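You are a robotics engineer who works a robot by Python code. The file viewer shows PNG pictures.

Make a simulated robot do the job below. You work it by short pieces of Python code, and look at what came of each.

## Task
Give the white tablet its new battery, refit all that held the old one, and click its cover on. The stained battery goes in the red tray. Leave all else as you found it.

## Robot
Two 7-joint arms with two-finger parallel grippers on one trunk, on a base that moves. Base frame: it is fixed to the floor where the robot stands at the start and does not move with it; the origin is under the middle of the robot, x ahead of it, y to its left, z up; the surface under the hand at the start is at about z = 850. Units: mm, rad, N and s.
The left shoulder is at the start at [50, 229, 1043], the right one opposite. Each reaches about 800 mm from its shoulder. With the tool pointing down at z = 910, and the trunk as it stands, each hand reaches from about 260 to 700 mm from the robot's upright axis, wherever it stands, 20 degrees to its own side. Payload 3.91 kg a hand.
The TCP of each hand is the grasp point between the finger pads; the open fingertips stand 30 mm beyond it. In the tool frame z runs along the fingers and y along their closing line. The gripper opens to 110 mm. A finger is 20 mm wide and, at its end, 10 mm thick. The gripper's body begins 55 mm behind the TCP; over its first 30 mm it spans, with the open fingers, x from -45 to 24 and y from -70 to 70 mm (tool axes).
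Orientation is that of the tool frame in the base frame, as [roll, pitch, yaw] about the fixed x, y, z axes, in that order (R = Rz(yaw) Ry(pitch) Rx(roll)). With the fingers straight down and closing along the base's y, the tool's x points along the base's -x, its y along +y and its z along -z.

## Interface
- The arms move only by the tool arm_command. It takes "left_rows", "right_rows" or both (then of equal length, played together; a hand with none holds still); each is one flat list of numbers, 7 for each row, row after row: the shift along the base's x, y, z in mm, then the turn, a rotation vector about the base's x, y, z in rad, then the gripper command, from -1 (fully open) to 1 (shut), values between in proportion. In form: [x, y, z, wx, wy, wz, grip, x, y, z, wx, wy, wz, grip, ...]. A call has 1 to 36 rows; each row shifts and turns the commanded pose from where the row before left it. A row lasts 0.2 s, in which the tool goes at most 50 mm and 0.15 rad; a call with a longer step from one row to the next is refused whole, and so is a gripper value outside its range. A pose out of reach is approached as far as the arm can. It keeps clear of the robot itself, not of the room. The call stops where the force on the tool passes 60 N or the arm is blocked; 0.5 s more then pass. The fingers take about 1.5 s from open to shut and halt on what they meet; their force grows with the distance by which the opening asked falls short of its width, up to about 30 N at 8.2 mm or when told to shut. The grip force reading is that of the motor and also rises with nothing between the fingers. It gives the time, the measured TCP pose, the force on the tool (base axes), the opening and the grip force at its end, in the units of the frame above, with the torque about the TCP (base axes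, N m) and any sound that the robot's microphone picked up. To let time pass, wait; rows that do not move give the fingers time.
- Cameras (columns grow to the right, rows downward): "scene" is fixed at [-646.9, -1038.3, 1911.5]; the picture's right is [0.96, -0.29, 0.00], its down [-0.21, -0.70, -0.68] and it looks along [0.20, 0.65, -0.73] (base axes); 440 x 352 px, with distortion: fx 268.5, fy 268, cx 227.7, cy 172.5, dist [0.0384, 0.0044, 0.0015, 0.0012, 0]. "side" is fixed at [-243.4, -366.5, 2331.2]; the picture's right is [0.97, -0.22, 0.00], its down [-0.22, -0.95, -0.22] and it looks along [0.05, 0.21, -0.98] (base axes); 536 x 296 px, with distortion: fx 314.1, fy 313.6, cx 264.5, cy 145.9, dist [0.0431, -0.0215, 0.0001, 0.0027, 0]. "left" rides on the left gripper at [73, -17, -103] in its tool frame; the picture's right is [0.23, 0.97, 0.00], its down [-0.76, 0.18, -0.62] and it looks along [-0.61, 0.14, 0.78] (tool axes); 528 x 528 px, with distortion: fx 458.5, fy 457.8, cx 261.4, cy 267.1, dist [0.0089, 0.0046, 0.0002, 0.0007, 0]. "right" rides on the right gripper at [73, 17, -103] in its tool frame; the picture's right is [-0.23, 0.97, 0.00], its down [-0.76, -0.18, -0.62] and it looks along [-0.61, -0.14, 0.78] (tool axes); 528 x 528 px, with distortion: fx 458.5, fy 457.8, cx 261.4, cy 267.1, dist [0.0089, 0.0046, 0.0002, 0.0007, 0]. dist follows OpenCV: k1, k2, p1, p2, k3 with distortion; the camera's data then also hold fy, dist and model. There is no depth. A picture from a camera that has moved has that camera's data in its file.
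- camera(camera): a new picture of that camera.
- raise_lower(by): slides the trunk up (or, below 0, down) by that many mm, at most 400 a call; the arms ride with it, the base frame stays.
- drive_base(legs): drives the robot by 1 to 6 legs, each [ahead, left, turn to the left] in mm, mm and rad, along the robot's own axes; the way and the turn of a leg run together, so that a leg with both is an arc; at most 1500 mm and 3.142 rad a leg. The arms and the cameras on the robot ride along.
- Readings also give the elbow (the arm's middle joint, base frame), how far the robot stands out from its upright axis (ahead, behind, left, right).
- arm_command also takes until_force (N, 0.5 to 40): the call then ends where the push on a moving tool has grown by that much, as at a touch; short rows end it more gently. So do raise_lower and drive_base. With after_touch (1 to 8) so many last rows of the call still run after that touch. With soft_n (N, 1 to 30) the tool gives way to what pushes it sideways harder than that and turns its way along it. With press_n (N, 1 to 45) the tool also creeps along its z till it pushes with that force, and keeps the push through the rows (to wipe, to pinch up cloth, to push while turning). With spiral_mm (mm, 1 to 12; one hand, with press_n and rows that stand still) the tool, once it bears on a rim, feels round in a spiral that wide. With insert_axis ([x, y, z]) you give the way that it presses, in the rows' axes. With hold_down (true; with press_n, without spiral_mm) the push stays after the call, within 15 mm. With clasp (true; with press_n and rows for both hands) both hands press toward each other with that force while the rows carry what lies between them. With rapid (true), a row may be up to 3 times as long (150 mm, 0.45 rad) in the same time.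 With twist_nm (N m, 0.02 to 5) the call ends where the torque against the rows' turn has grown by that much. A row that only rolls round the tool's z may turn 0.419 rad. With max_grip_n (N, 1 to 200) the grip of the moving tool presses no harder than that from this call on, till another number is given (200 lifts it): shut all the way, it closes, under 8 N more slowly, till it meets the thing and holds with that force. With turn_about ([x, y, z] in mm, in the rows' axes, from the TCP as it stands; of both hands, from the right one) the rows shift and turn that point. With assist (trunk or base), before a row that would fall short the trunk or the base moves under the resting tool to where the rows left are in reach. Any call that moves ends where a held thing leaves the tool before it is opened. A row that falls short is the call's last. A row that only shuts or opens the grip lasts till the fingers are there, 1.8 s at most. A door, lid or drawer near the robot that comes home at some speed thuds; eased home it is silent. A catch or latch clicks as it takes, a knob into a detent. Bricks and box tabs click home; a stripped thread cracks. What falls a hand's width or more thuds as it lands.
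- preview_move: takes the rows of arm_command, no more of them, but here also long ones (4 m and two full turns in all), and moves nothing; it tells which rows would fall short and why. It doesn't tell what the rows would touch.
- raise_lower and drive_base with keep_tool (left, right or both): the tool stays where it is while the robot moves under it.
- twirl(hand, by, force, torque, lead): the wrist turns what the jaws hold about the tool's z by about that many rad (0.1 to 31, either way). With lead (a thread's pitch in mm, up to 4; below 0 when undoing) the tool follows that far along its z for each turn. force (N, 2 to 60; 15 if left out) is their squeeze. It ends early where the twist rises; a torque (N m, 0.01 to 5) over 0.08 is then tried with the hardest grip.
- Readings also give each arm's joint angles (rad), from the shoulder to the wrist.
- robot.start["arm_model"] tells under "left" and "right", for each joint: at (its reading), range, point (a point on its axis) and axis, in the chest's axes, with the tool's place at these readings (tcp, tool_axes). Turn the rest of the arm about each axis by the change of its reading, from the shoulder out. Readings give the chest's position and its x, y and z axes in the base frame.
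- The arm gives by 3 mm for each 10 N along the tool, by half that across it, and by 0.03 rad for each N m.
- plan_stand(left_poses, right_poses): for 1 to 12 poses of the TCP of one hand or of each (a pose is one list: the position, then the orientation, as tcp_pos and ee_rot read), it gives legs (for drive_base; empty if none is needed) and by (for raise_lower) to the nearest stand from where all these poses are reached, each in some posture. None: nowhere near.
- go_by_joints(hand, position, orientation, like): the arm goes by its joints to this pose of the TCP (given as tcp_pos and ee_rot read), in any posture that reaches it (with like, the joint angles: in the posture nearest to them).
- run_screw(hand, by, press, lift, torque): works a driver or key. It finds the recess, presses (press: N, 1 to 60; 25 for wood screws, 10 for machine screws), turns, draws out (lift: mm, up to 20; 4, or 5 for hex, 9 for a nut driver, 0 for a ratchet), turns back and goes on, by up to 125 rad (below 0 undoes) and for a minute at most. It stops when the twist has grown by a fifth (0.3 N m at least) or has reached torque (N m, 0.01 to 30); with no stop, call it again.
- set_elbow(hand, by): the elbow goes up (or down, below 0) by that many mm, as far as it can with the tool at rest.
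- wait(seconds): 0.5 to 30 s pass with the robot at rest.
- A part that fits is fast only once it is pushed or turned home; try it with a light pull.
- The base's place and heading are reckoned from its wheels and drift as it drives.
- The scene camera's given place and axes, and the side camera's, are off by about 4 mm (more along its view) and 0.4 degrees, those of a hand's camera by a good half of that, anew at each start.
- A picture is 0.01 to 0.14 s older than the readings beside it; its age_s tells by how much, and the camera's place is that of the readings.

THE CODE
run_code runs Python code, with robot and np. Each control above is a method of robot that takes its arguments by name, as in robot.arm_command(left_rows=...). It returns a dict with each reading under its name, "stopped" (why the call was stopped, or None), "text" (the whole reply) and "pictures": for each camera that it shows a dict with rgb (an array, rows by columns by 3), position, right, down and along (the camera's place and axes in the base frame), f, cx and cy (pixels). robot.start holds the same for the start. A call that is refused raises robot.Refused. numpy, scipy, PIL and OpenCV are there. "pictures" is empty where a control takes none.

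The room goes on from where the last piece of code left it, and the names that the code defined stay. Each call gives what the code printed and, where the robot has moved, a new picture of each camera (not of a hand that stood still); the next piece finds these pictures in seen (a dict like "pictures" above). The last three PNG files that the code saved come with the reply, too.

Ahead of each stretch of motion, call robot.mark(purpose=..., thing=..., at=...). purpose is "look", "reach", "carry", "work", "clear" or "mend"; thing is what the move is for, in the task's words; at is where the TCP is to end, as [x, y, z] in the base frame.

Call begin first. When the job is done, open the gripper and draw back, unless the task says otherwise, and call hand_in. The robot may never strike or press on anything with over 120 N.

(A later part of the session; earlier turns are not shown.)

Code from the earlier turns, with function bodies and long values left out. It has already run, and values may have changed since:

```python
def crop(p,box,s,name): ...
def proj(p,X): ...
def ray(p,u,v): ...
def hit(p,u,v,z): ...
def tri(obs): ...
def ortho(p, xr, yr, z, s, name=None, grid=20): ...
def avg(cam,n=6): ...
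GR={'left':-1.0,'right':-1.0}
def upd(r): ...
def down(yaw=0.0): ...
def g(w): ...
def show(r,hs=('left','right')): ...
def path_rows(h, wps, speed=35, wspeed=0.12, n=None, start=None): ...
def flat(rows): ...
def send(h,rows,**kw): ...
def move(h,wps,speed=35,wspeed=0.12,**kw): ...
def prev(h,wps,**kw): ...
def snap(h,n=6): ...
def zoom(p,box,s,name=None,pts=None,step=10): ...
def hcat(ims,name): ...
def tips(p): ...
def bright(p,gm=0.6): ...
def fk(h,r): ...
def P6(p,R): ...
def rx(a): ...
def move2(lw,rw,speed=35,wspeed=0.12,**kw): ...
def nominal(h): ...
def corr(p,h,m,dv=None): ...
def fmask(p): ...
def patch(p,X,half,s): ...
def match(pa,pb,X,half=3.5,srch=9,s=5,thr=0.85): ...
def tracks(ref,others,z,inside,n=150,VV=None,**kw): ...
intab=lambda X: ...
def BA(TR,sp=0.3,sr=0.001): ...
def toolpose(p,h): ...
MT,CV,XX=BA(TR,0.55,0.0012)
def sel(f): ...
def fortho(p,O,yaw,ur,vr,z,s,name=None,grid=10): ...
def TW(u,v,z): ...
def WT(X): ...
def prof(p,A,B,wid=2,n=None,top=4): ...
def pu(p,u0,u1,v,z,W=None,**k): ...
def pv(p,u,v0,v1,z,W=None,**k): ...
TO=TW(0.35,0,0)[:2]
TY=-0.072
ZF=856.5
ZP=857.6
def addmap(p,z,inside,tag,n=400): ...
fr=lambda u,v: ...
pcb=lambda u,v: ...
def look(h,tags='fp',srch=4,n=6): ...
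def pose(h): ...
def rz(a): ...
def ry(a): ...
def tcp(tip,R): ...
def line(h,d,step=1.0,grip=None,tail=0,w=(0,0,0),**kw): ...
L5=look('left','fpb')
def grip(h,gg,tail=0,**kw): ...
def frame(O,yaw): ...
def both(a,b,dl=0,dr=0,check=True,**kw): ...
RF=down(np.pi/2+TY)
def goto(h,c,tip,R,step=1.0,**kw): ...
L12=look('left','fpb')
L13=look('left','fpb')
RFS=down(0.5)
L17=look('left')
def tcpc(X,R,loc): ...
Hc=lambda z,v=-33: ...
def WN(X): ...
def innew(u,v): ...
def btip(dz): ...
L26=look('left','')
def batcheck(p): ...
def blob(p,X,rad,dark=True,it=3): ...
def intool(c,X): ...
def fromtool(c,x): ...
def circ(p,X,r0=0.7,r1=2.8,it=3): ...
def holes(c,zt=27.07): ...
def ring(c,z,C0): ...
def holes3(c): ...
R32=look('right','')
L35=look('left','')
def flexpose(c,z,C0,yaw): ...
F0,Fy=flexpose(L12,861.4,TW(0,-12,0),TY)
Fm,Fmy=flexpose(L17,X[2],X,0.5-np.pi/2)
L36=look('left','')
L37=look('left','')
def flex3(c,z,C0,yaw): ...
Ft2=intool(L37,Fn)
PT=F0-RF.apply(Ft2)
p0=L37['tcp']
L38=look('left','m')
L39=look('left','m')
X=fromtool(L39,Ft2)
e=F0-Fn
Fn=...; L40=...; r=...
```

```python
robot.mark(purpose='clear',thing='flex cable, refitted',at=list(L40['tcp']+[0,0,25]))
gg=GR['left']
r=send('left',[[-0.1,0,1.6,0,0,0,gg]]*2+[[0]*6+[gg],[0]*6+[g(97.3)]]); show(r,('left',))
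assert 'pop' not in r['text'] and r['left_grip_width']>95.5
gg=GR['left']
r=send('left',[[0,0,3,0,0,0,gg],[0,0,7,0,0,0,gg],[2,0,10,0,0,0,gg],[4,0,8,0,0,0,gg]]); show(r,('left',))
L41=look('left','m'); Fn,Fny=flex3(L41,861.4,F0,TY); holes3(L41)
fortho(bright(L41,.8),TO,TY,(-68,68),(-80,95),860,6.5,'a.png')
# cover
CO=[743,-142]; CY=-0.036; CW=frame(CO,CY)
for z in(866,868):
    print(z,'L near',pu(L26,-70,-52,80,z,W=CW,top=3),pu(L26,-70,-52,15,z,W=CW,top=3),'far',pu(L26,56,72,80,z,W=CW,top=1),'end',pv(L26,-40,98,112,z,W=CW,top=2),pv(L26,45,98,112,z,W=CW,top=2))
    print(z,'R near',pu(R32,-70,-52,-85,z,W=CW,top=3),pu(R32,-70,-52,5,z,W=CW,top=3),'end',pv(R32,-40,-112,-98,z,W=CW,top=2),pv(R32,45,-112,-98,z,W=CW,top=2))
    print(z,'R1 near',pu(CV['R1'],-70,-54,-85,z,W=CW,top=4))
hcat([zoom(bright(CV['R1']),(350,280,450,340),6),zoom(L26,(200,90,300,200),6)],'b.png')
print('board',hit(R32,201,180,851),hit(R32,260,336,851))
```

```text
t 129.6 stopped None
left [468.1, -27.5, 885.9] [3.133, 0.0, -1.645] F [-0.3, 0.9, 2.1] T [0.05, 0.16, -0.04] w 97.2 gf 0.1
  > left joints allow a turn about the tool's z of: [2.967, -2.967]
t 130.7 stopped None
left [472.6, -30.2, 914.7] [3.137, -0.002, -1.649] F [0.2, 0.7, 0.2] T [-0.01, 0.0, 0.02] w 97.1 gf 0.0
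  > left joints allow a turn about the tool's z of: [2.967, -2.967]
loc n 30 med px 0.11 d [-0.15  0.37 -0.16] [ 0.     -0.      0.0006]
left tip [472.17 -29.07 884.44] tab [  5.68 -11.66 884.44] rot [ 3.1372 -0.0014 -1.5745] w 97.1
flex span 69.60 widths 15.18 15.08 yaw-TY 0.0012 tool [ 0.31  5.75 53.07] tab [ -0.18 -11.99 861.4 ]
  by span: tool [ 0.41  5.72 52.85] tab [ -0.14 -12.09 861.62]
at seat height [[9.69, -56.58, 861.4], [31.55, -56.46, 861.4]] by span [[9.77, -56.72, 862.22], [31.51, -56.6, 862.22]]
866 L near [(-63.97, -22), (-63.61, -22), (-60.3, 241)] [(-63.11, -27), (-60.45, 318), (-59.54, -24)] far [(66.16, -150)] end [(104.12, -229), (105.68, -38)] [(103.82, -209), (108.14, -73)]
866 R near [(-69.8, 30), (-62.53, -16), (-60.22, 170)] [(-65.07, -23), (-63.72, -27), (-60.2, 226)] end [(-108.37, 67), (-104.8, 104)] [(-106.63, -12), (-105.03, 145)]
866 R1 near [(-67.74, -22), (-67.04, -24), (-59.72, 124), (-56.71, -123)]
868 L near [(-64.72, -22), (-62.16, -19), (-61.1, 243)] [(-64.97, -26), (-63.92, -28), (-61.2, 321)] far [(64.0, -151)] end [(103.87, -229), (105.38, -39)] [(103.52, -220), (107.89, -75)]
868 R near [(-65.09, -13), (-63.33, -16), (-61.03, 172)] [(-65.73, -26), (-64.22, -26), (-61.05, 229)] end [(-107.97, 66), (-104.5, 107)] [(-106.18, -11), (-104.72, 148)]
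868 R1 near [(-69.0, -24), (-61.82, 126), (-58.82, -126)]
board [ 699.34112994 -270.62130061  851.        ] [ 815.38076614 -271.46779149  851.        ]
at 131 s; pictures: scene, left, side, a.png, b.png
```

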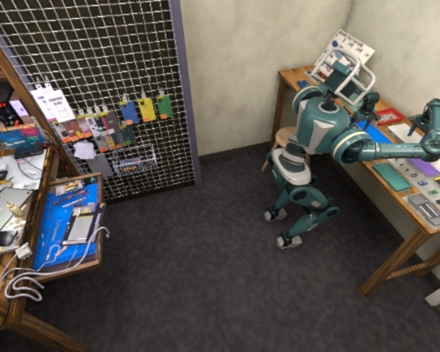

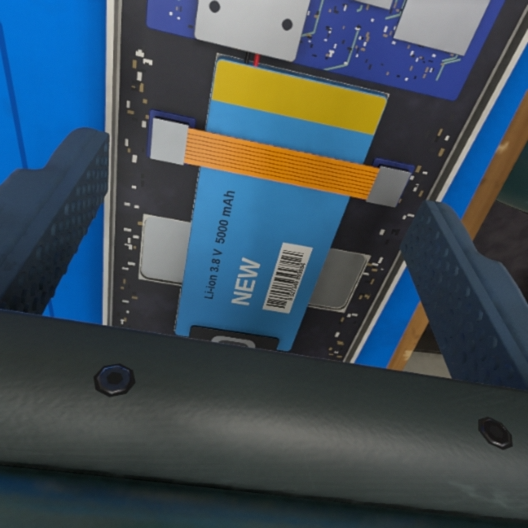

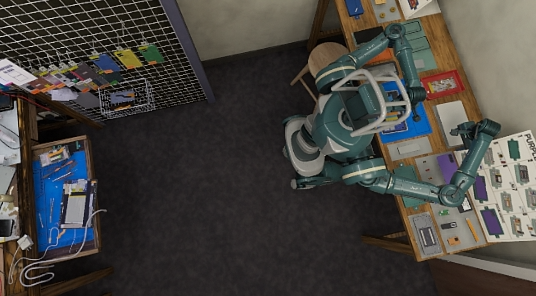

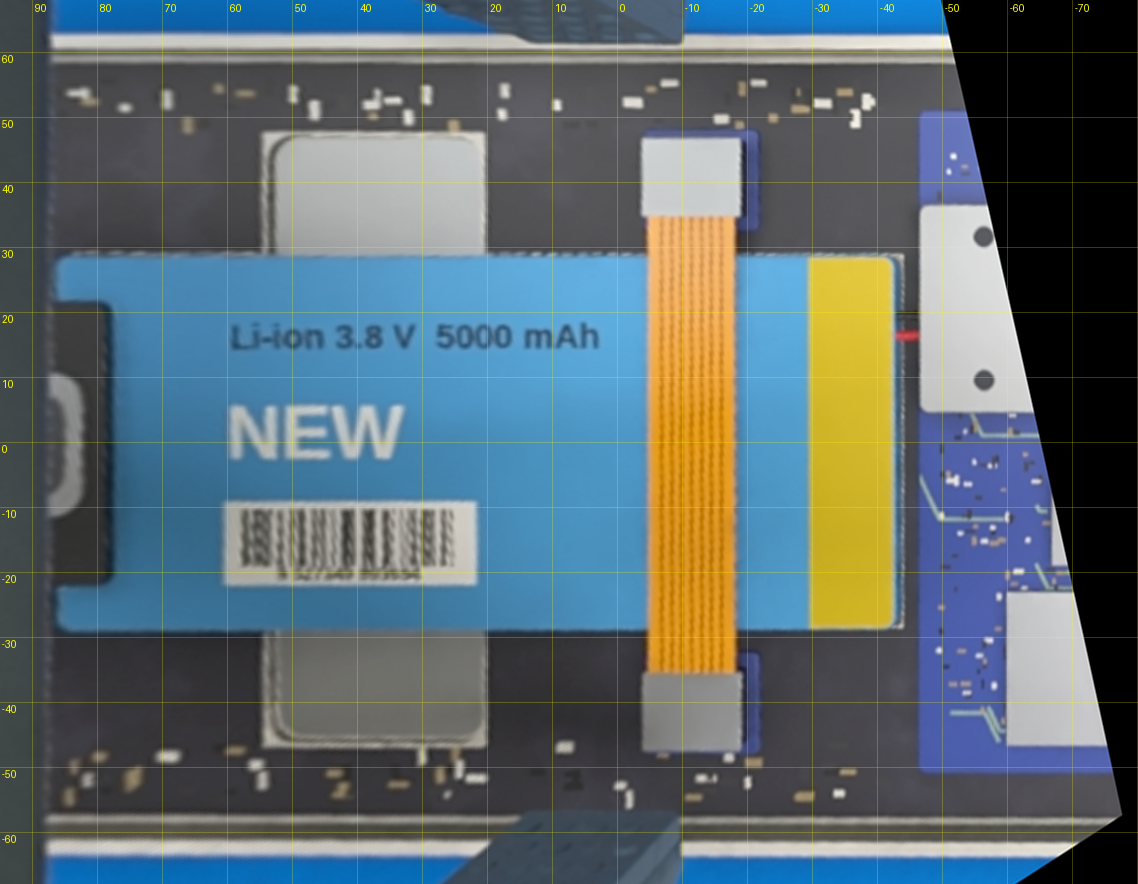

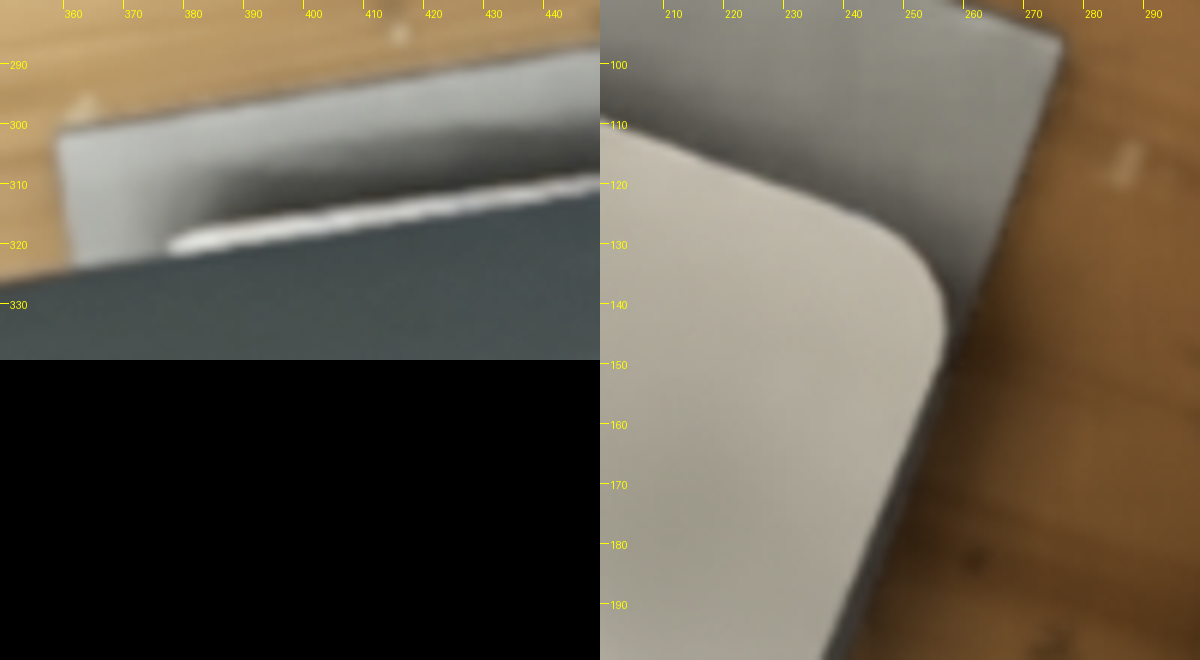

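```python
CO=CW(1.7,-0.45,0)[:2]; CY=-0.037; CW=frame(CO,CY); print(CO)
RLc=rx(-0.157)*ry(-0.0)*down(0); RRc=rx(0.157)*ry(-0.14)*down(0)
print(RLc.apply([0,0,1]),RRc.apply([0,0,1]))
UL,UR=-20,-29
def cl_pose(W,yaw,z,gap,wl=60,wr=60):
    Rl=rz(yaw)*RLc; Rr=rz(yaw)*RRc
    return (tcpc(W(UL,104.75+gap,z),Rl,[0,wl/2,30]),Rl),(tcpc(W(UR,-104.75-gap,z),Rr,[0,-wr/2,30]),Rr)
seq=[cl_pose(CW,CY,885,3),cl_pose(CW,CY,864,0),cl_pose(CW,CY,885,0),cl_pose(TW,TY,885,0),cl_pose(TW,TY,861,0),cl_pose(TW,TY,861,4)]
def rows_to(h,ps):
    p,R=pose(h); out=[]
    for q,Q in ps: out.append(list(q-p)+list((Q*R.inv()).as_rotvec())+[g(60)]); p,R=q,Q
    return out
print([np.round(s[0][0]) for s in seq],[np.round(s[1][0]) for s in seq])
print(robot.preview_move(left_rows=flat(rows_to('left',[s[0] for s in seq])),right_rows=flat(rows_to('right',[s[1] for s in seq])))['text'])
```

```text
[ 744.68270202 -142.51089521]
[ 0.         -0.15635581 -0.98770079] [ 0.13954311  0.15482603 -0.97803713]
[array([728., -59., 919.]), array([728., -62., 898.]), array([728., -62., 919.]), array([453.,  64., 919.]), array([453.,  64., 895.]), array([453.,  68., 895.])] [array([ 708., -224.,  919.]), array([ 709., -221.,  898.]), array([ 709., -221.,  919.]), array([429., -94., 919.]), array([429., -94., 895.]), array([428., -98., 895.])]
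every row is in reach
at 131 s; pictures: scene, side
```

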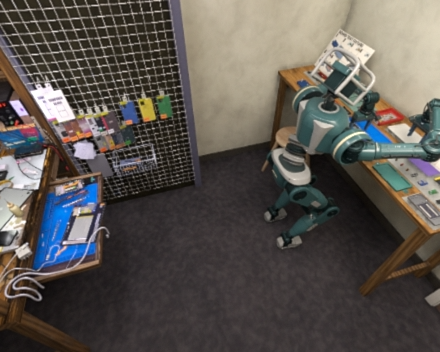

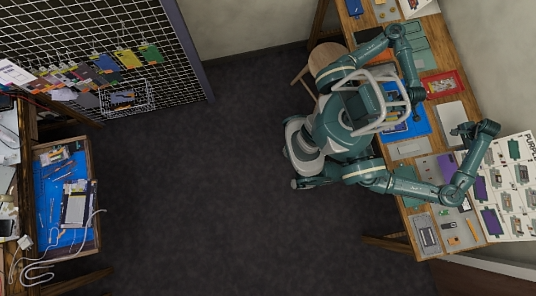

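```python
(pl,Rl),(pr,Rr)=cl_pose(CW,CY,876,2.0)
robot.mark(purpose='reach',thing='cover of the white tablet, one hand at each end',at=list(cl_pose(CW,CY,864,0)[0][0]))
p0=L41['tcp']
a=path_rows('left',[(p0+[40,0,18],down(1.3)),(pl+[-20,8,16],Rl,g(60)),(pl,Rl,g(60))],speed=22,wspeed=0.125)
b=path_rows('right',[(pr+[-6,0,14],Rr,g(60)),(pr,Rr,g(60))],speed=9)
r=both(a,b,dr=len(a)-len(b))
L42=look('left',''); R33=look('right','')
def WC(X): return rz(-CY).apply(np.array(X)-[CO[0],CO[1],0])
def ctip(c): return fromtool(c,[0,(1 if c['h']=='left' else -1)*c['w']/2,30])
print('tips',WC(ctip(L42)),WC(ctip(R33)))
for z in(867,868.5):
    print(z,'L near',pu(L42,-68,-56,80,z,W=CW,top=1),pu(L42,-68,-56,92,z,W=CW,top=1),'far',pu(L42,56,68,80,z,W=CW,top=2),'end',pv(L42,-45,98,112,z,W=CW,top=2),pv(L42,-30,98,112,z,W=CW,top=2),pv(L42,45,98,112,z,W=CW,top=2))
    print(z,'R near',pu(R33,-68,-56,-88,z,W=CW,top=1),pu(R33,-68,-56,-30,z,W=CW,top=1),'end',pv(R33,-48,-112,-98,z,W=CW,top=2),pv(R33,15,-112,-98,z,W=CW,top=2))
hcat([fortho(L42,CO,CY,(-80,75),(10,130),868,5),fortho(R33,CO,CY,(-80,75),(-135,-10),868,5)],'a.png')
```

```text
rows 16 least gap between hands 45
Traceback (most recent call last):
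  File "code60", line 7, in <module>
    r=both(a,b,dr=len(a)-len(b))
  File "code25", line 13, in both
    assert min(ds)>(45 if check is True else check)
           ^^^^^^^^^^^^^^^^^^^^^^^^^^^^^^^^^^^^^^^^
AssertionError
at 131 s; pictures: none, as the robot has not moved
```

```python
ds=both(a,b,dr=len(a)-len(b),check='only'); print(np.round(ds)); assert np.argmin(ds)>=len(ds)-2
r=both(a,b,dr=len(a)-len(b),check=35)
L42=look('left',''); R33=look('right','')
def WC(X): return rz(-CY).apply(np.array(X)-[CO[0],CO[1],0])
def ctip(c): return fromtool(c,[0,(1 if c['h']=='left' else -1)*c['w']/2,30])
print('tips',WC(ctip(L42)),WC(ctip(R33)))
for z in(867,868.5):
    print(z,'L near',pu(L42,-68,-56,80,z,W=CW,top=1),pu(L42,-68,-56,92,z,W=CW,top=1),'far',pu(L42,56,68,80,z,W=CW,top=2),'end',pv(L42,-45,98,112,z,W=CW,top=2),pv(L42,-30,98,112,z,W=CW,top=2),pv(L42,45,98,112,z,W=CW,top=2))
    print(z,'R near',pu(R33,-68,-56,-88,z,W=CW,top=1),pu(R33,-68,-56,-30,z,W=CW,top=1),'end',pv(R33,-48,-112,-98,z,W=CW,top=2),pv(R33,15,-112,-98,z,W=CW,top=2))
hcat([fortho(L42,CO,CY,(-80,75),(10,130),868,5),fortho(R33,CO,CY,(-80,75),(-135,-10),868,5)],'a.png')
```

```text
rows 16 least gap between hands 45
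[146. 135. 120. 107.  94.  83.  73.  64.  58.  53.  49.  48.  48.  50.  47.  45.]
rows 16 least gap between hands 45
t 134.4 stopped None
left [730.2, -58.2, 910.2] [-2.98, -0.001, 3.104] F [0.3, 0.6, 0.2] T [0.02, 0.01, -0.01] w 60.4 gf 0.0
right [710.2, -223.3, 911.5] [2.978, 0.14, 3.084] F [0.4, 0.5, 0.2] T [-0.03, -0.05, -0.03] w 60.7 gf 0.0
  > left joints allow a turn about the tool's z of: [0.524, -5.236]
  > right joints allow a turn about the tool's z of: [5.236, -0.698]
no loc 0
left tip [729.45 -63.56 880.22] tab [264.77 -27.56 880.22] rot [-2.9803 -0.0008 -3.1058] w 60.4
no loc 0
right tip [ 714.06 -218.06  881.76] tab [ 260.53 -182.76  881.76] rot [ 2.979   0.1386 -3.127 ] w 60.7
tips [-18.17165834 108.14305102 875.36676559] [ -27.74535196 -106.58308311  876.89886884]
867 L near [(-61.7, 318)] [(-61.62, 281)] far [(63.56, -162), (67.75, -51)] end [(105.05, -348), (110.39, 11)] [(105.0, -287), (106.36, -51)] [(104.75, -204), (108.68, -65)]
867 R near [(-61.67, 232)] [(-61.72, 228)] end [(-108.34, 75), (-104.97, 132)] [(-105.1, 149)]
868.5 L near [(-61.95, 320)] [(-61.92, 286)] far [(62.0, -164), (66.64, -81)] end [(104.8, -346), (110.19, 12)] [(104.75, -286), (106.16, -51)] [(104.5, -198), (108.37, -61)]
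868.5 R near [(-62.33, 234)] [(-62.38, 233)] end [(-108.04, 76), (-104.72, 134)] [(-104.85, 150)]
at 134 s; pictures: scene, right, left, side, a.png
```

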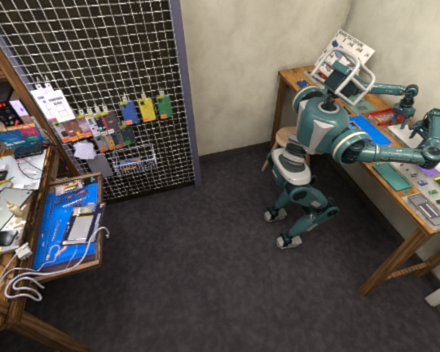

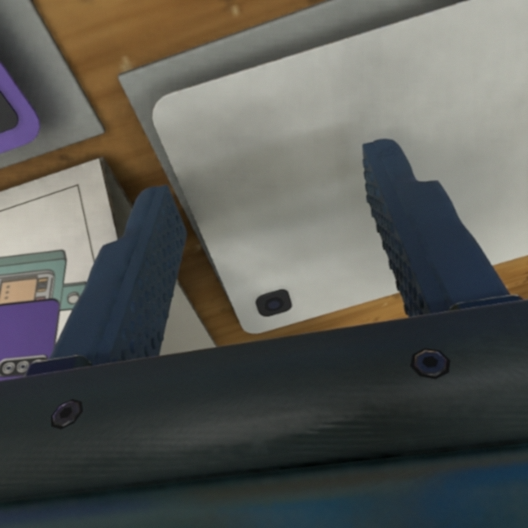

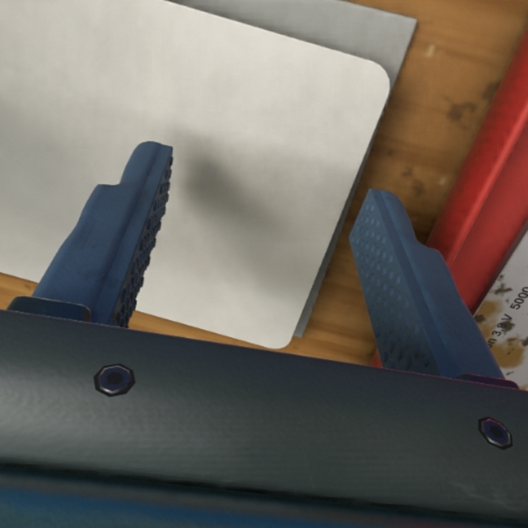

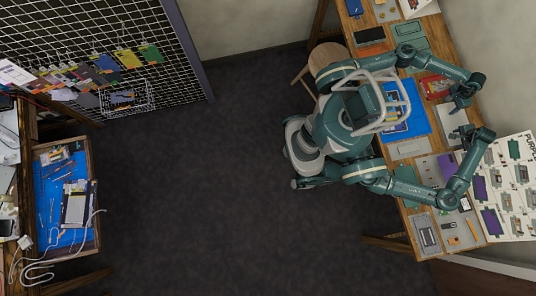

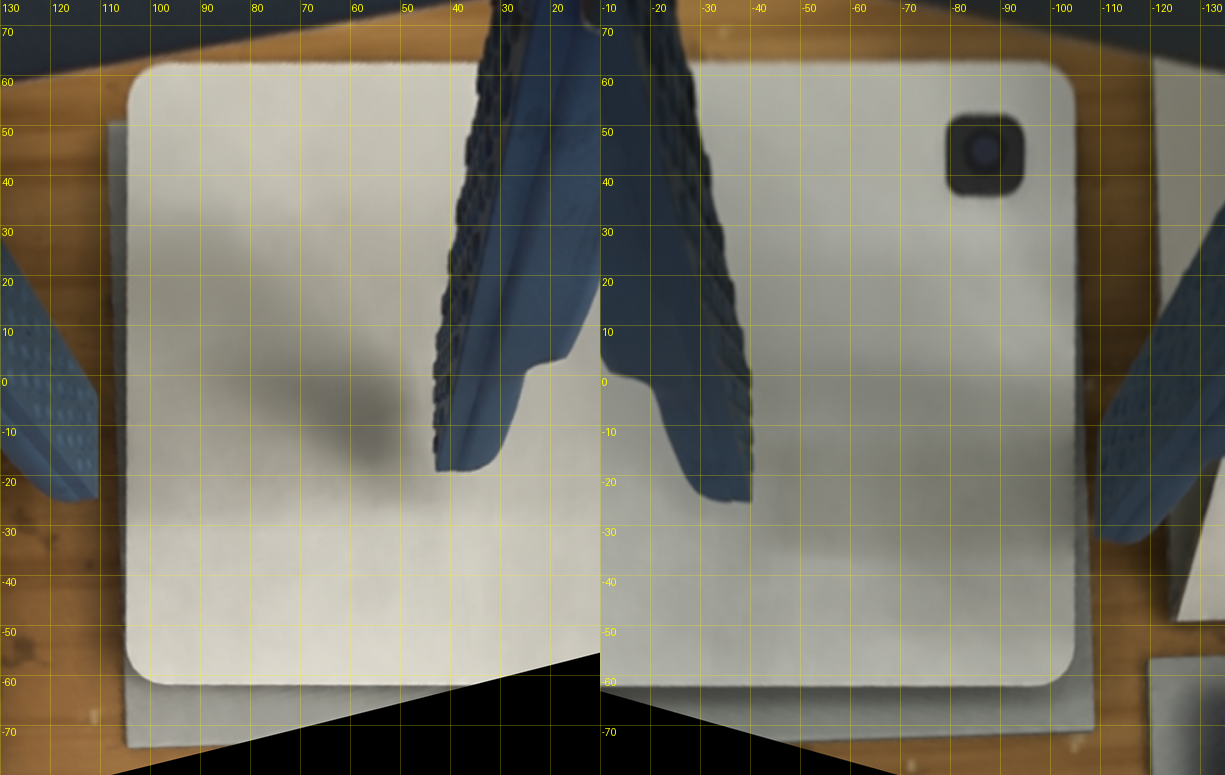

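```python
n=8
r=both([[0,-1.6/n,-11.0/n,0,0,0,GR['left']]]*n,[[0,0,-11.8/n,0,0,0,GR['right']]]*n,check=30,until_force=3)
L43=look('left',''); R34=look('right','')
def coverfit(c,W,z0,iW):
    s=1 if c['h']=='left' else -1; z=z0
    for i in range(3):
        a=[max(pu(c,-70,-55,s*v,z,W=W,top=3),key=lambda x:x[1])[0] for v in(60,90)]
        b=[min(pu(c,55,70,s*v,z,W=W,top=3),key=lambda x:x[1])[0] for v in(60,90)]
        z=c['position'][2]+(z-c['position'][2])*124.3/(np.mean(b)-np.mean(a))
    e=[pv(c,u,s*105-6,s*105+6,z,W=W,top=2) for u in(-48,20)]
    print(c['h'],'top z %.2f'%z,'near',a,'far',b,'end',e,'tip',np.round(iW(ctip(c)),2),'depth %.2f'%(z-ctip(c)[2])); return z
coverfit(L43,CW,868,WC); coverfit(R34,CW,868,WC)
hcat([zoom(bright(L43,.8),(100,100,450,350),1.8,step=50),zoom(bright(R34,.8),(80,100,430,350),1.8,step=50)],'a.png')
```

```text
rows 8 least gap between hands 44
t 136.3 stopped None
left [728.2, -61.0, 899.6] [-2.982, 0.0, 3.107] F [-0.9, 0.1, -0.5] T [0.0, -0.02, 0.01] w 60.4 gf 0.0
right [708.9, -222.8, 900.2] [2.978, 0.14, 3.084] F [0.2, -0.3, 0.2] T [-0.03, 0.04, 0.01] w 60.7 gf 0.1
  > left joints allow a turn about the tool's z of: [0.524, -5.236]
  > right joints allow a turn about the tool's z of: [5.236, -0.698]
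no loc 0
left tip [728.02 -66.1  869.29] tab [263.53 -30.19 869.29] rot [-2.9806  0.     -3.1038] w 60.4
no loc 0
right tip [ 714.22 -217.56  870.6 ] tab [ 260.66 -182.26  870.6 ] rot [ 2.9783  0.1396 -3.1276] w 60.7
Traceback (most recent call last):
  File "code62", line 13, in <module>
    coverfit(L43,CW,868,WC); coverfit(R34,CW,868,WC)
    ~~~~~~~~^^^^^^^^^^^^^^^
  File "code62", line 9, in coverfit
    b=[min(pu(c,55,70,s*v,z,W=W,top=3),key=lambda x:x[1])[0] for v in(60,90)]
       ~~~^^^^^^^^^^^^^^^^^^^^^^^^^^^^^^^^^^^^^^^^^^^^^^^
ValueError: min() iterable argument is empty
at 136 s; pictures: scene, right, left, side
```

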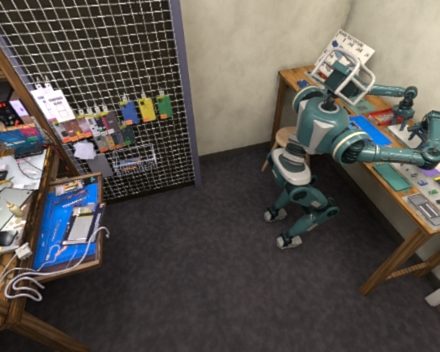

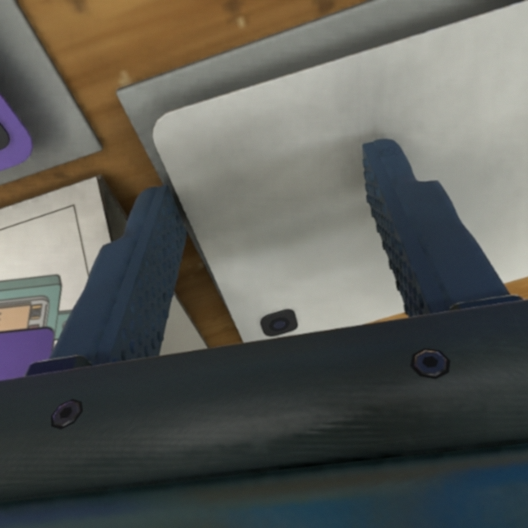

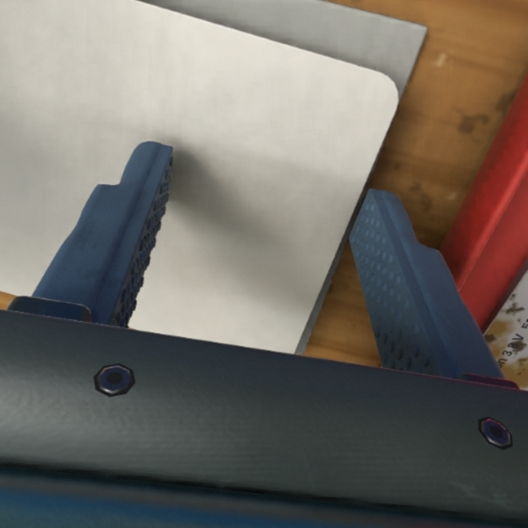

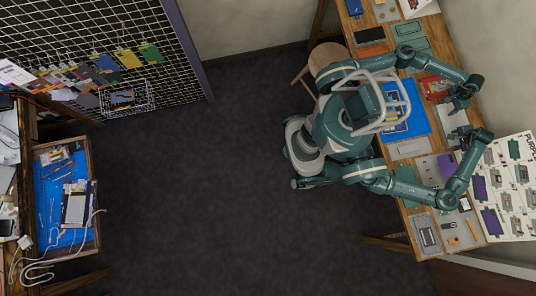

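```python
zl=coverfit(L42,CW,868,WC); zr=coverfit(R33,CW,868,WC)
print(WC(ctip(L43)),WC(ctip(R34)))
print('L',pu(L43,-68,-56,80,zl,W=CW,top=1),pv(L43,-45,98,110,zl,W=CW,top=2),pv(L43,40,98,110,zl,W=CW,top=2))
print('R',pu(R34,-68,-56,-80,zr,W=CW,top=1),pv(R34,-48,-110,-98,zr,W=CW,top=2),pv(R34,20,-110,-98,zr,W=CW,top=2))
for c in(R33,R34): print('lens',pu(c,30,57,-81.5,zr,W=CW,top=2,wid=1),pv(c,44,-99,-74,zr,W=CW,top=2,wid=1))
hcat([zoom(bright(L43,.8),(100,100,450,350),1.8,step=50),zoom(bright(R34,.8),(80,100,430,350),1.8,step=50)],'a.png')
```

```text
left top z 868.14 near [-61.92, -61.87] far [62.45, 62.42] end [[(104.9, -350), (108.33, 11)], [(104.7, -175), (107.72, -46)]] tip [-18.17 108.14 875.37] depth -7.23
right top z 868.62 near [-62.45, -62.37] far [61.87, 61.92] end [[(-108.03, 76), (-104.7, 134)], [(-106.68, -9), (-104.87, 150)]] tip [ -27.75 -106.58  876.9 ] depth -8.28
[-19.55899863 105.55653656 864.45018765] [ -27.60497623 -106.08105161  865.71458715]
L [(-63.36, 317)] [(103.92, -359), (108.44, 13)] [(103.67, -214), (107.04, -63)]
R [(-62.15, 251)] [(-107.34, 67), (-104.33, 149)] [(-104.58, 164)]
lens [(35.32, -135), (50.93, 118)] [(-94.79, -163), (-79.06, 202)]
lens [(36.17, -129), (52.38, 125)] [(-94.44, -180), (-78.56, 207)]
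at 136 s; pictures: a.png
```

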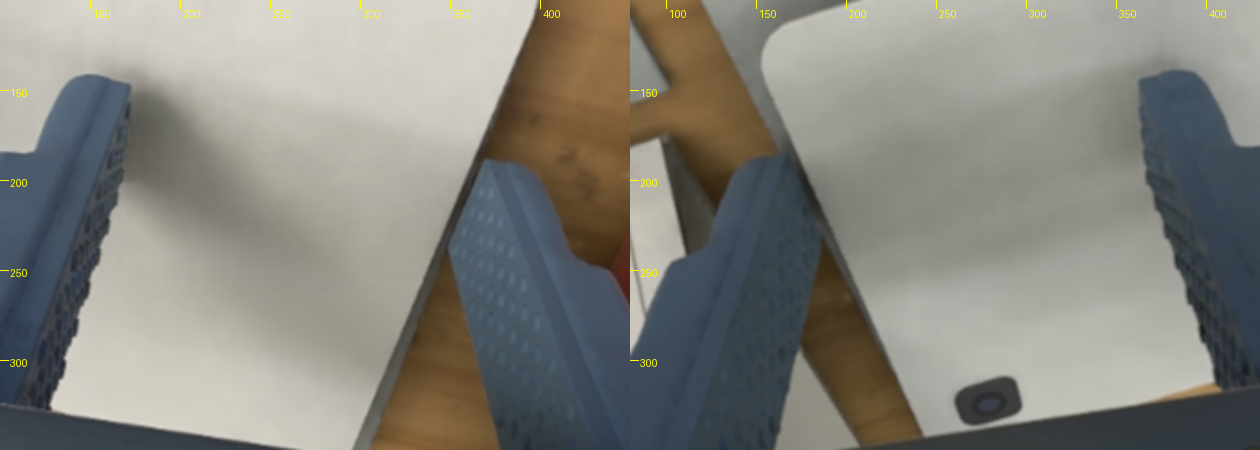

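```python
mid=lambda W,z: [float(x) for x in W(-24,0,z)-pose('right')[0]]
robot.mark(purpose='work',thing='cover, clasped by its two ends',at=list(L43['tcp']+[0,-2,0]))
r=both([[0]*6+[GR['left']]]*5,[[0]*6+[GR['right']]]*5,check=30,press_n=8,clasp=True,turn_about=mid(CW,867.5))
L44=look('left',''); R35=look('right','')
print(WC(ctip(L44)),WC(ctip(R35)))
hcat([zoom(bright(L44,.8),(100,40,450,350),1.8,step=50),zoom(bright(R35,.8),(80,40,430,350),1.8,step=50)],'a.png')
```

```text
rows 5 least gap between hands 43
t 137.5 stopped None
left [728.5, -63.4, 899.3] [-2.994, 0.0, 3.11] F [0.4, 6.4, 0.1] T [0.26, -0.01, -0.03] w 61.3 gf 3.8
right [709.9, -218.8, 899.0] [2.993, 0.139, 3.081] F [-0.4, -8.2, -0.3] T [-0.25, 0.03, -0.04] w 61.8 gf 4.2
  > left joints allow a turn about the tool's z of: [0.524, -5.236]
  > right joints allow a turn about the tool's z of: [5.236, -0.698]
no loc 0
left tip [728.48 -67.88 868.89] tab [264.12 -31.94 868.89] rot [-2.9934  0.0001 -3.1012] w 61.3
no loc 0
right tip [ 714.04 -214.41  869.53] tab [ 260.25 -179.13  869.53] rot [ 2.9918  0.1389 -3.131 ] w 61.8
[-19.11283072 104.29509478 864.36883327] [ -28.06971465 -103.5486101   864.95955566]
at 138 s; pictures: scene, right, side, a.png
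```

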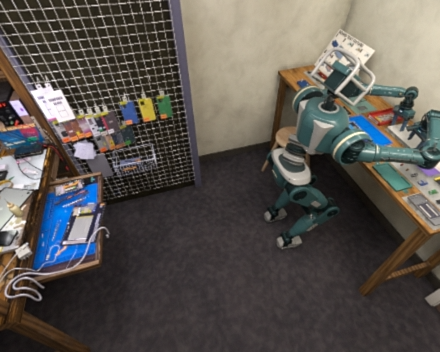

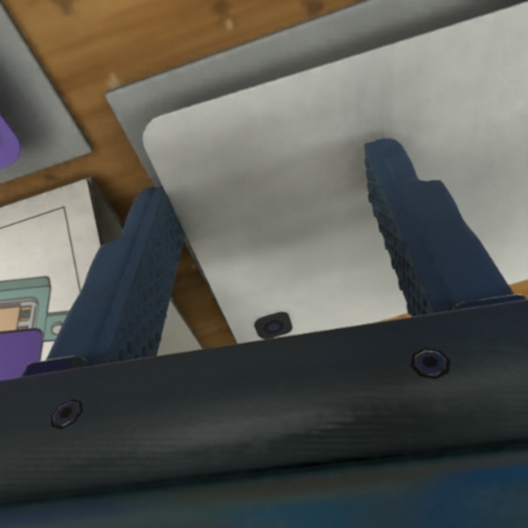

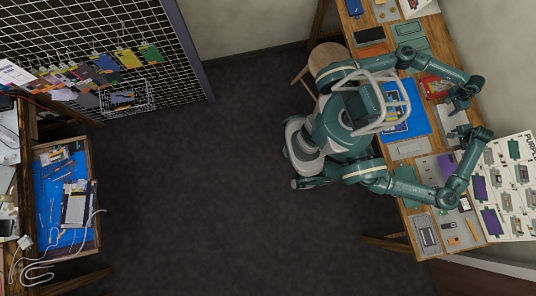

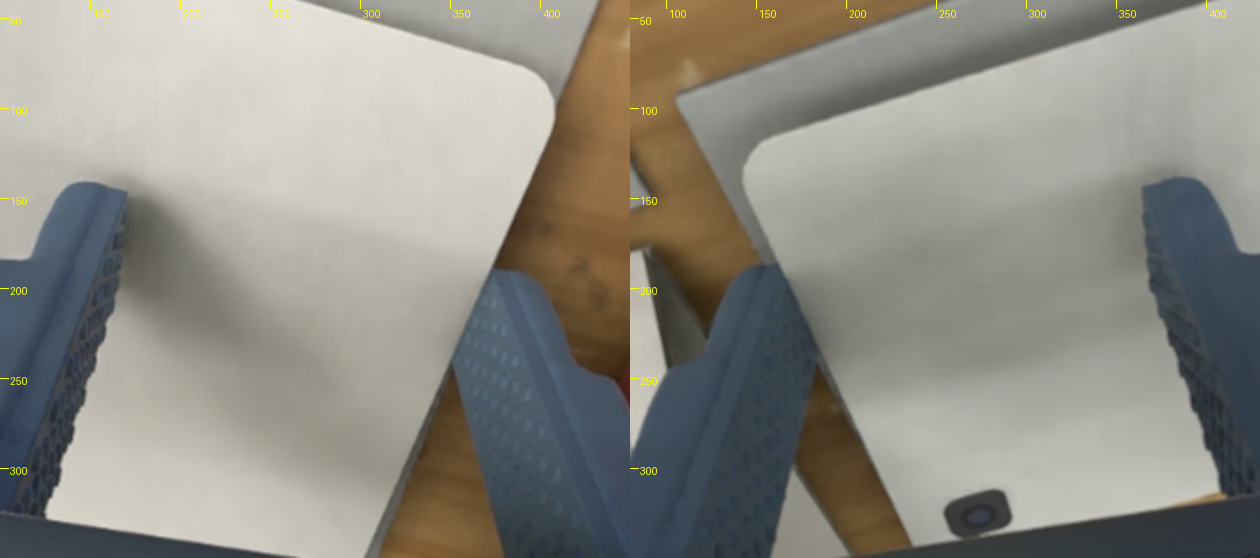

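```python
MIDR=np.array(mid(CW,867.5))
def carry(steps,**kw):
    return both([list(s)+[GR['left']] for s in steps],[list(s)+[GR['right']] for s in steps],check=False,press_n=8,clasp=True,turn_about=[float(x) for x in MIDR],**kw)
robot.mark(purpose='carry',thing='cover, onto the white tablet',at=list(cl_pose(TW,TY,861,0)[0][0]))
r=carry([[0,0,1.5,0,0,0],[0,0,3.5,0,0,0],[0,0,5,0,0,0],[-1,0.5,5,0,0,0],[-2,1,4,0,0,0],[-3,1.5,2,0,0,0]])
L45=look('left',''); R36=look('right','')
print(WC(ctip(L45)),WC(ctip(R36)))
hcat([zoom(bright(L45,.8),(100,40,450,350),1.8,step=50),zoom(bright(R36,.8),(80,40,430,350),1.8,step=50)],'a.png')
```

```text
t 139.2 stopped None
left [723.4, -61.1, 919.0] [-2.996, -0.001, 3.108] F [0.9, 7.5, -0.5] T [0.27, 0.01, -0.05] w 61.6 gf 4.1
right [704.4, -216.1, 918.9] [2.994, 0.139, 3.081] F [-0.8, -9.4, 0.3] T [-0.27, 0.03, -0.09] w 62.2 gf 3.8
  > left joints allow a turn about the tool's z of: [0.524, -5.236]
  > right joints allow a turn about the tool's z of: [5.236, -0.698]
no loc 0
left tip [722.71 -65.44 889.35] tab [258.18 -29.92 889.35] rot [-2.9955 -0.0015 -3.1034] w 61.6
no loc 0
right tip [ 709.37 -212.14  890.01] tab [ 255.43 -177.2   890.01] rot [ 2.9928  0.1388 -3.1309] w 62.2
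[-24.91008971 106.67998765 884.87085539] [ -32.82203592 -101.65159607  885.4470778 ]
at 139 s; pictures: scene, right, left, side, a.png
```

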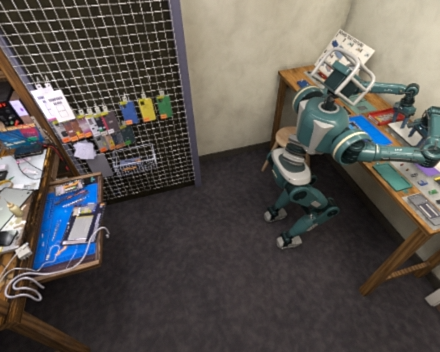

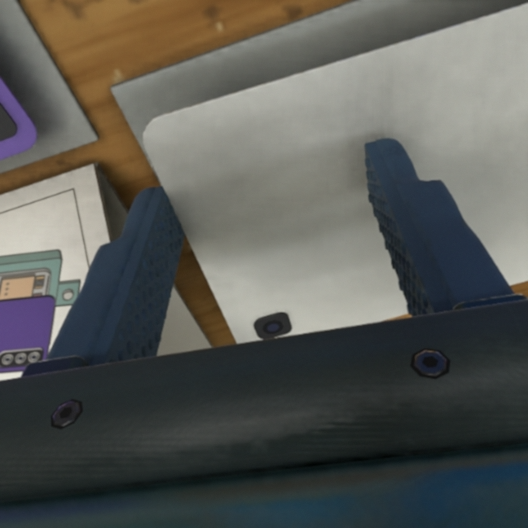

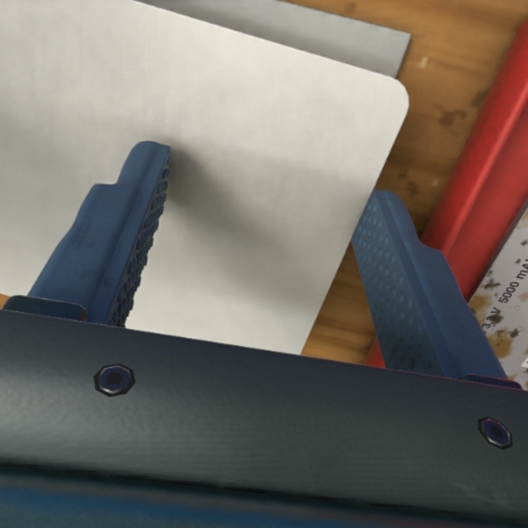

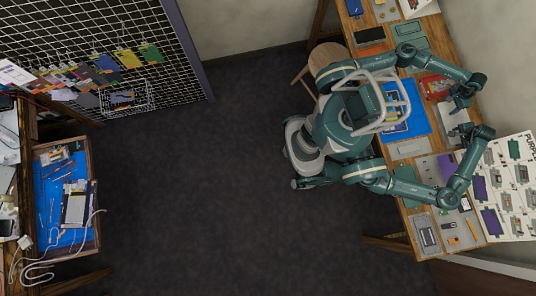

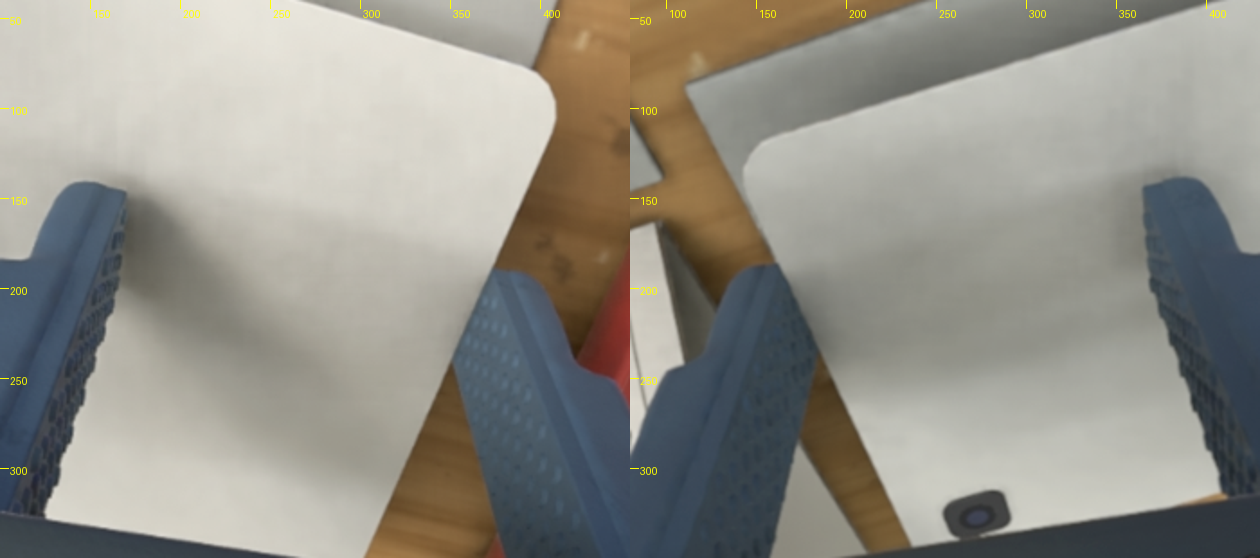

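```python
def ease(n):
    v=np.ones(n); k=min(3,n//2)
    for i in range(k): v[i]=v[-1-i]=(i+0.6)/(k+0.4)
    return v/v.sum()
cur=CW(-24,0,888.7)+[-5.3,2.3,0]; tgt=TW(-24+20,0,878); d=tgt-cur; n=17; e=ease(n)
ez=np.zeros(n); ez[-6:]=ease(6)
steps=[[d[0]*e[i],d[1]*e[i],d[2]*ez[i],0,0,(TY-CY)*e[i]] for i in range(n)]
r=carry(steps)
L46=look('left','fk'); R37=look('right','fpqm')
print(WT(ctip(L46)),WT(ctip(R37)))
hcat([fortho(L46,TO,TY,(-80,75),(0,130),861.8,4.5),fortho(R37,TO,TY,(-80,75),(-135,10),861.8,4.5)],'a.png')
```

```text
t 143.1 stopped None
left [473.7, 62.2, 909.5] [-2.989, 0.001, 3.072] F [1.1, 8.6, -0.4] T [0.27, -0.04, -0.03] w 61.6 gf 3.5
right [449.4, -93.6, 908.6] [2.993, 0.135, 3.049] F [-0.5, -7.9, -0.4] T [-0.24, 0.01, -0.02] w 62.2 gf 4.4
  > left joints allow a turn about the tool's z of: [1.222, -4.712]
  > right joints allow a turn about the tool's z of: [4.189, -1.745]
no loc 2
left tip [473.13  57.75 879.93] tab [  0.38  74.99 879.93] rot [-2.9912  0.0017 -3.1399] w 61.6
loc n 5 med px 0.11 d [-0.43 -0.03  0.03] [0.     0.     0.0002]
right tip [453.67 -89.37 879.41] tab [ -8.44 -73.14 879.41] rot [2.9932 0.1354 3.1212] w 62.2
[  0.33954519 105.44317064 875.31942756] [  -8.45127669 -103.90664648  874.8543886 ]
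at 143 s; pictures: scene, right, left, side, a.png
```

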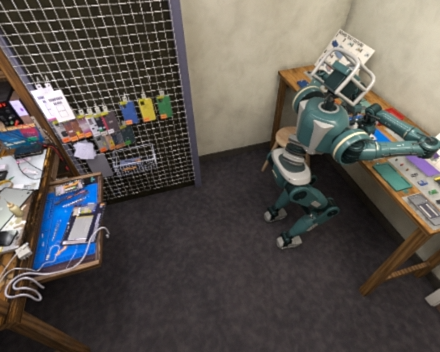

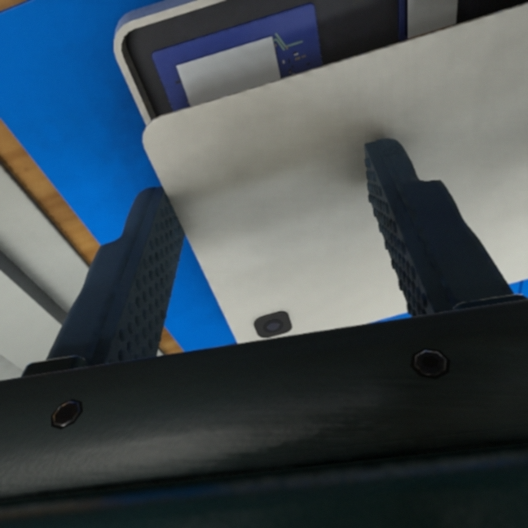

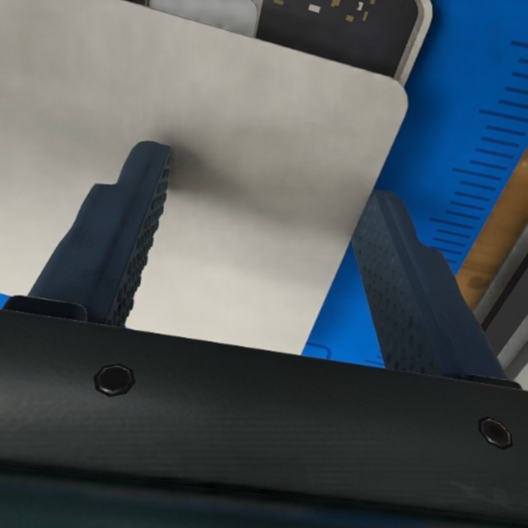

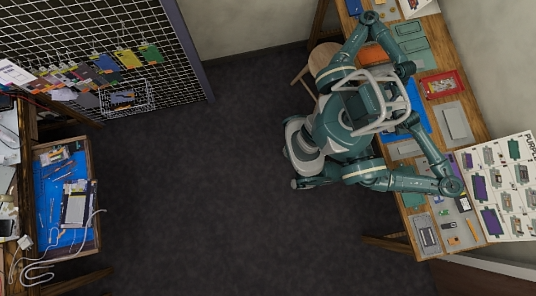

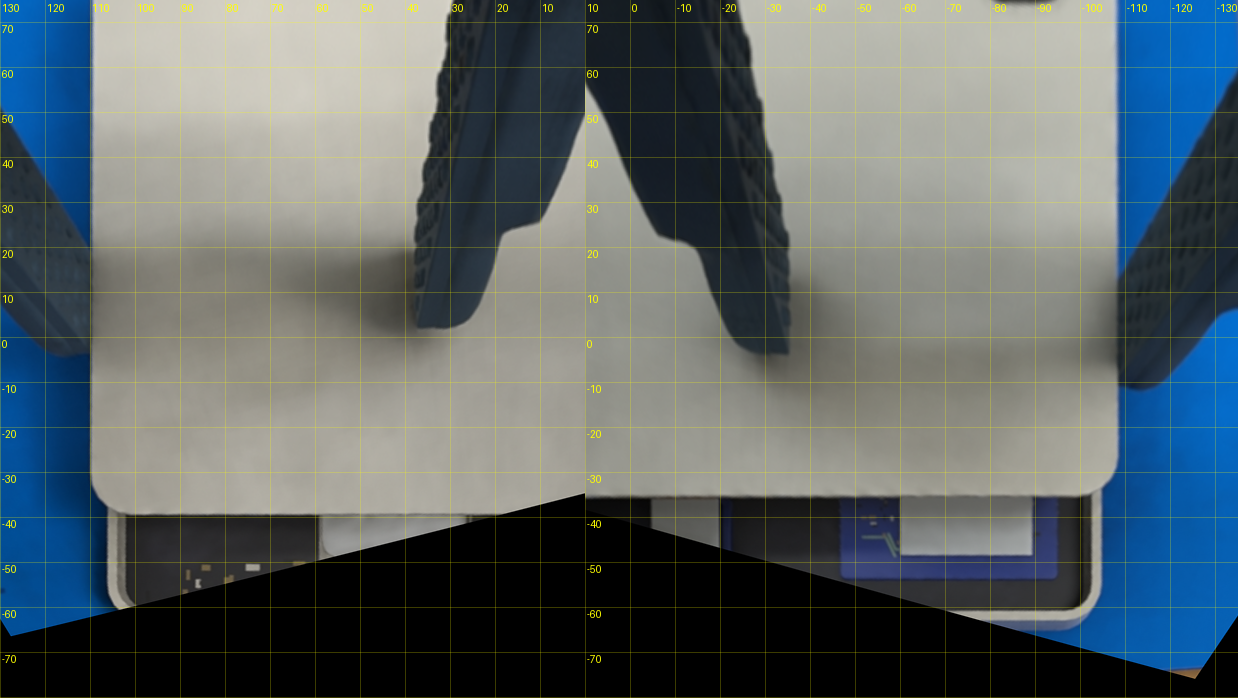

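```python
DEP={'left':3.7,'right':4.1}
def cov(c,uo):
    s=1 if c['h']=='left' else -1; z=ctip(c)[2]+DEP[c['h']]
    print(c['h'],'cover z %.1f'%z,'near',[pu(c,uo-66,uo-58,s*v,z,top=2,wid=1) for v in(65,92)],'end',[pv(c,uo+u,s*105-5,s*105+5,z,top=2,wid=1) for u in(-48,20)])
def tabe(c):
    s=1 if c['h']=='left' else -1
    print(c['h'],'tablet end',pv(c,-48,s*105-6,s*105+6,861.8,top=4,wid=1),'near',pu(c,-67,-57,s*88,861.8,top=3,wid=1))
for c in(L46,R37): cov(c,20); tabe(c)
for X in [TW(-48.7,74.6,ZF),TW(-53.3,86.3,ZF)]:
    a=blob(L5,X,3,dark=False); b=blob(L46,a,3,dark=False); print(np.round(WT(a),2),np.round(WT(b),2))
```

```text
left cover z 879.0 near [[(-42.91, 404), (-42.1, -11)], [(-43.64, -12), (-42.93, 363)]] end [[(106.13, -294)], [(105.83, -278)]]
left tablet end [(102.16, 212), (103.17, -44), (104.07, 178), (106.23, -336)] near [(-57.15, -8)]
right cover z 879.0 near [[(-42.81, 158)], [(-45.75, -11), (-42.91, 235)]] end [[(-104.42, 238)], [(-104.24, 205)]]
right tablet end [(-104.72, 245), (-102.46, -295), (-100.61, -67), (-99.75, 29)] near [(-65.59, 209), (-62.76, 214), (-60.64, -332)]
[-49.84  72.67 856.5 ] [-50.3   73.82 856.5 ]
[-53.17  85.8  856.5 ] [-53.28  86.84 856.5 ]
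at 143 s; pictures: none, as the robot has not moved
```

```python
d=rz(TY).apply([-19.7,-0.1,-9.5]); n=7; e=ease(n)
r=carry([list(d*e[i])+[0,0,-0.0016*e[i]] for i in range(n)]+[[0]*6])
L47=look('left',''); R38=look('right','')
print(WT(ctip(L47)),WT(ctip(R38)))
for c in(L47,R38): cov(c,0); tabe(c)
hcat([zoom(bright(L47,.8),(330,30,440,140),5.5),zoom(bright(R38,.8),(120,70,230,180),5.5)],'a.png')
```

```text
t 144.9 stopped None
left [453.9, 63.8, 899.9] [-2.989, -0.001, 3.072] F [0.5, 8.4, 0.2] T [0.23, -0.04, 0.0] w 61.6 gf 4.3
right [429.9, -90.8, 898.2] [2.994, 0.137, 3.047] F [-1.2, -8.9, -0.2] T [-0.25, 0.02, -0.04] w 62.1 gf 3.7
  > left joints allow a turn about the tool's z of: [1.222, -4.712]
  > right joints allow a turn about the tool's z of: [4.189, -1.745]
no loc 0
left tip [453.76  58.83 870.3 ] tab [-19.01  74.68 870.3 ] rot [-2.9896  0.0001 -3.1393] w 61.6
no loc 0
right tip [434.88 -87.13 869.39] tab [-27.34 -72.26 869.39] rot [2.9938 0.1365 3.1198] w 62.1
[-19.07691106 105.12830837 865.63537685] [ -27.38607844 -102.97699998  864.85998797]
left cover z 869.3 near [[(-64.23, 144), (-62.15, 216)], [(-64.23, 133), (-62.1, 144)]] end [[(105.88, -335), (109.7, 11)], [(105.53, -289), (109.5, 10)]]
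left tablet end [(107.54, -317)] near [(-64.49, 90), (-62.73, 94), (-60.52, 169)]
right cover z 869.0 near [[(-63.32, -217), (-62.0, 251)], [(-63.27, -232), (-61.9, 272)]] end [[(-106.43, -10), (-103.57, 264)], [(-103.48, 230)]]
right tablet end [(-106.93, -8), (-105.28, 255)] near [(-62.3, 105), (-60.08, -222), (-58.72, 257)]
at 145 s; pictures: scene, right, left, side, a.png
```

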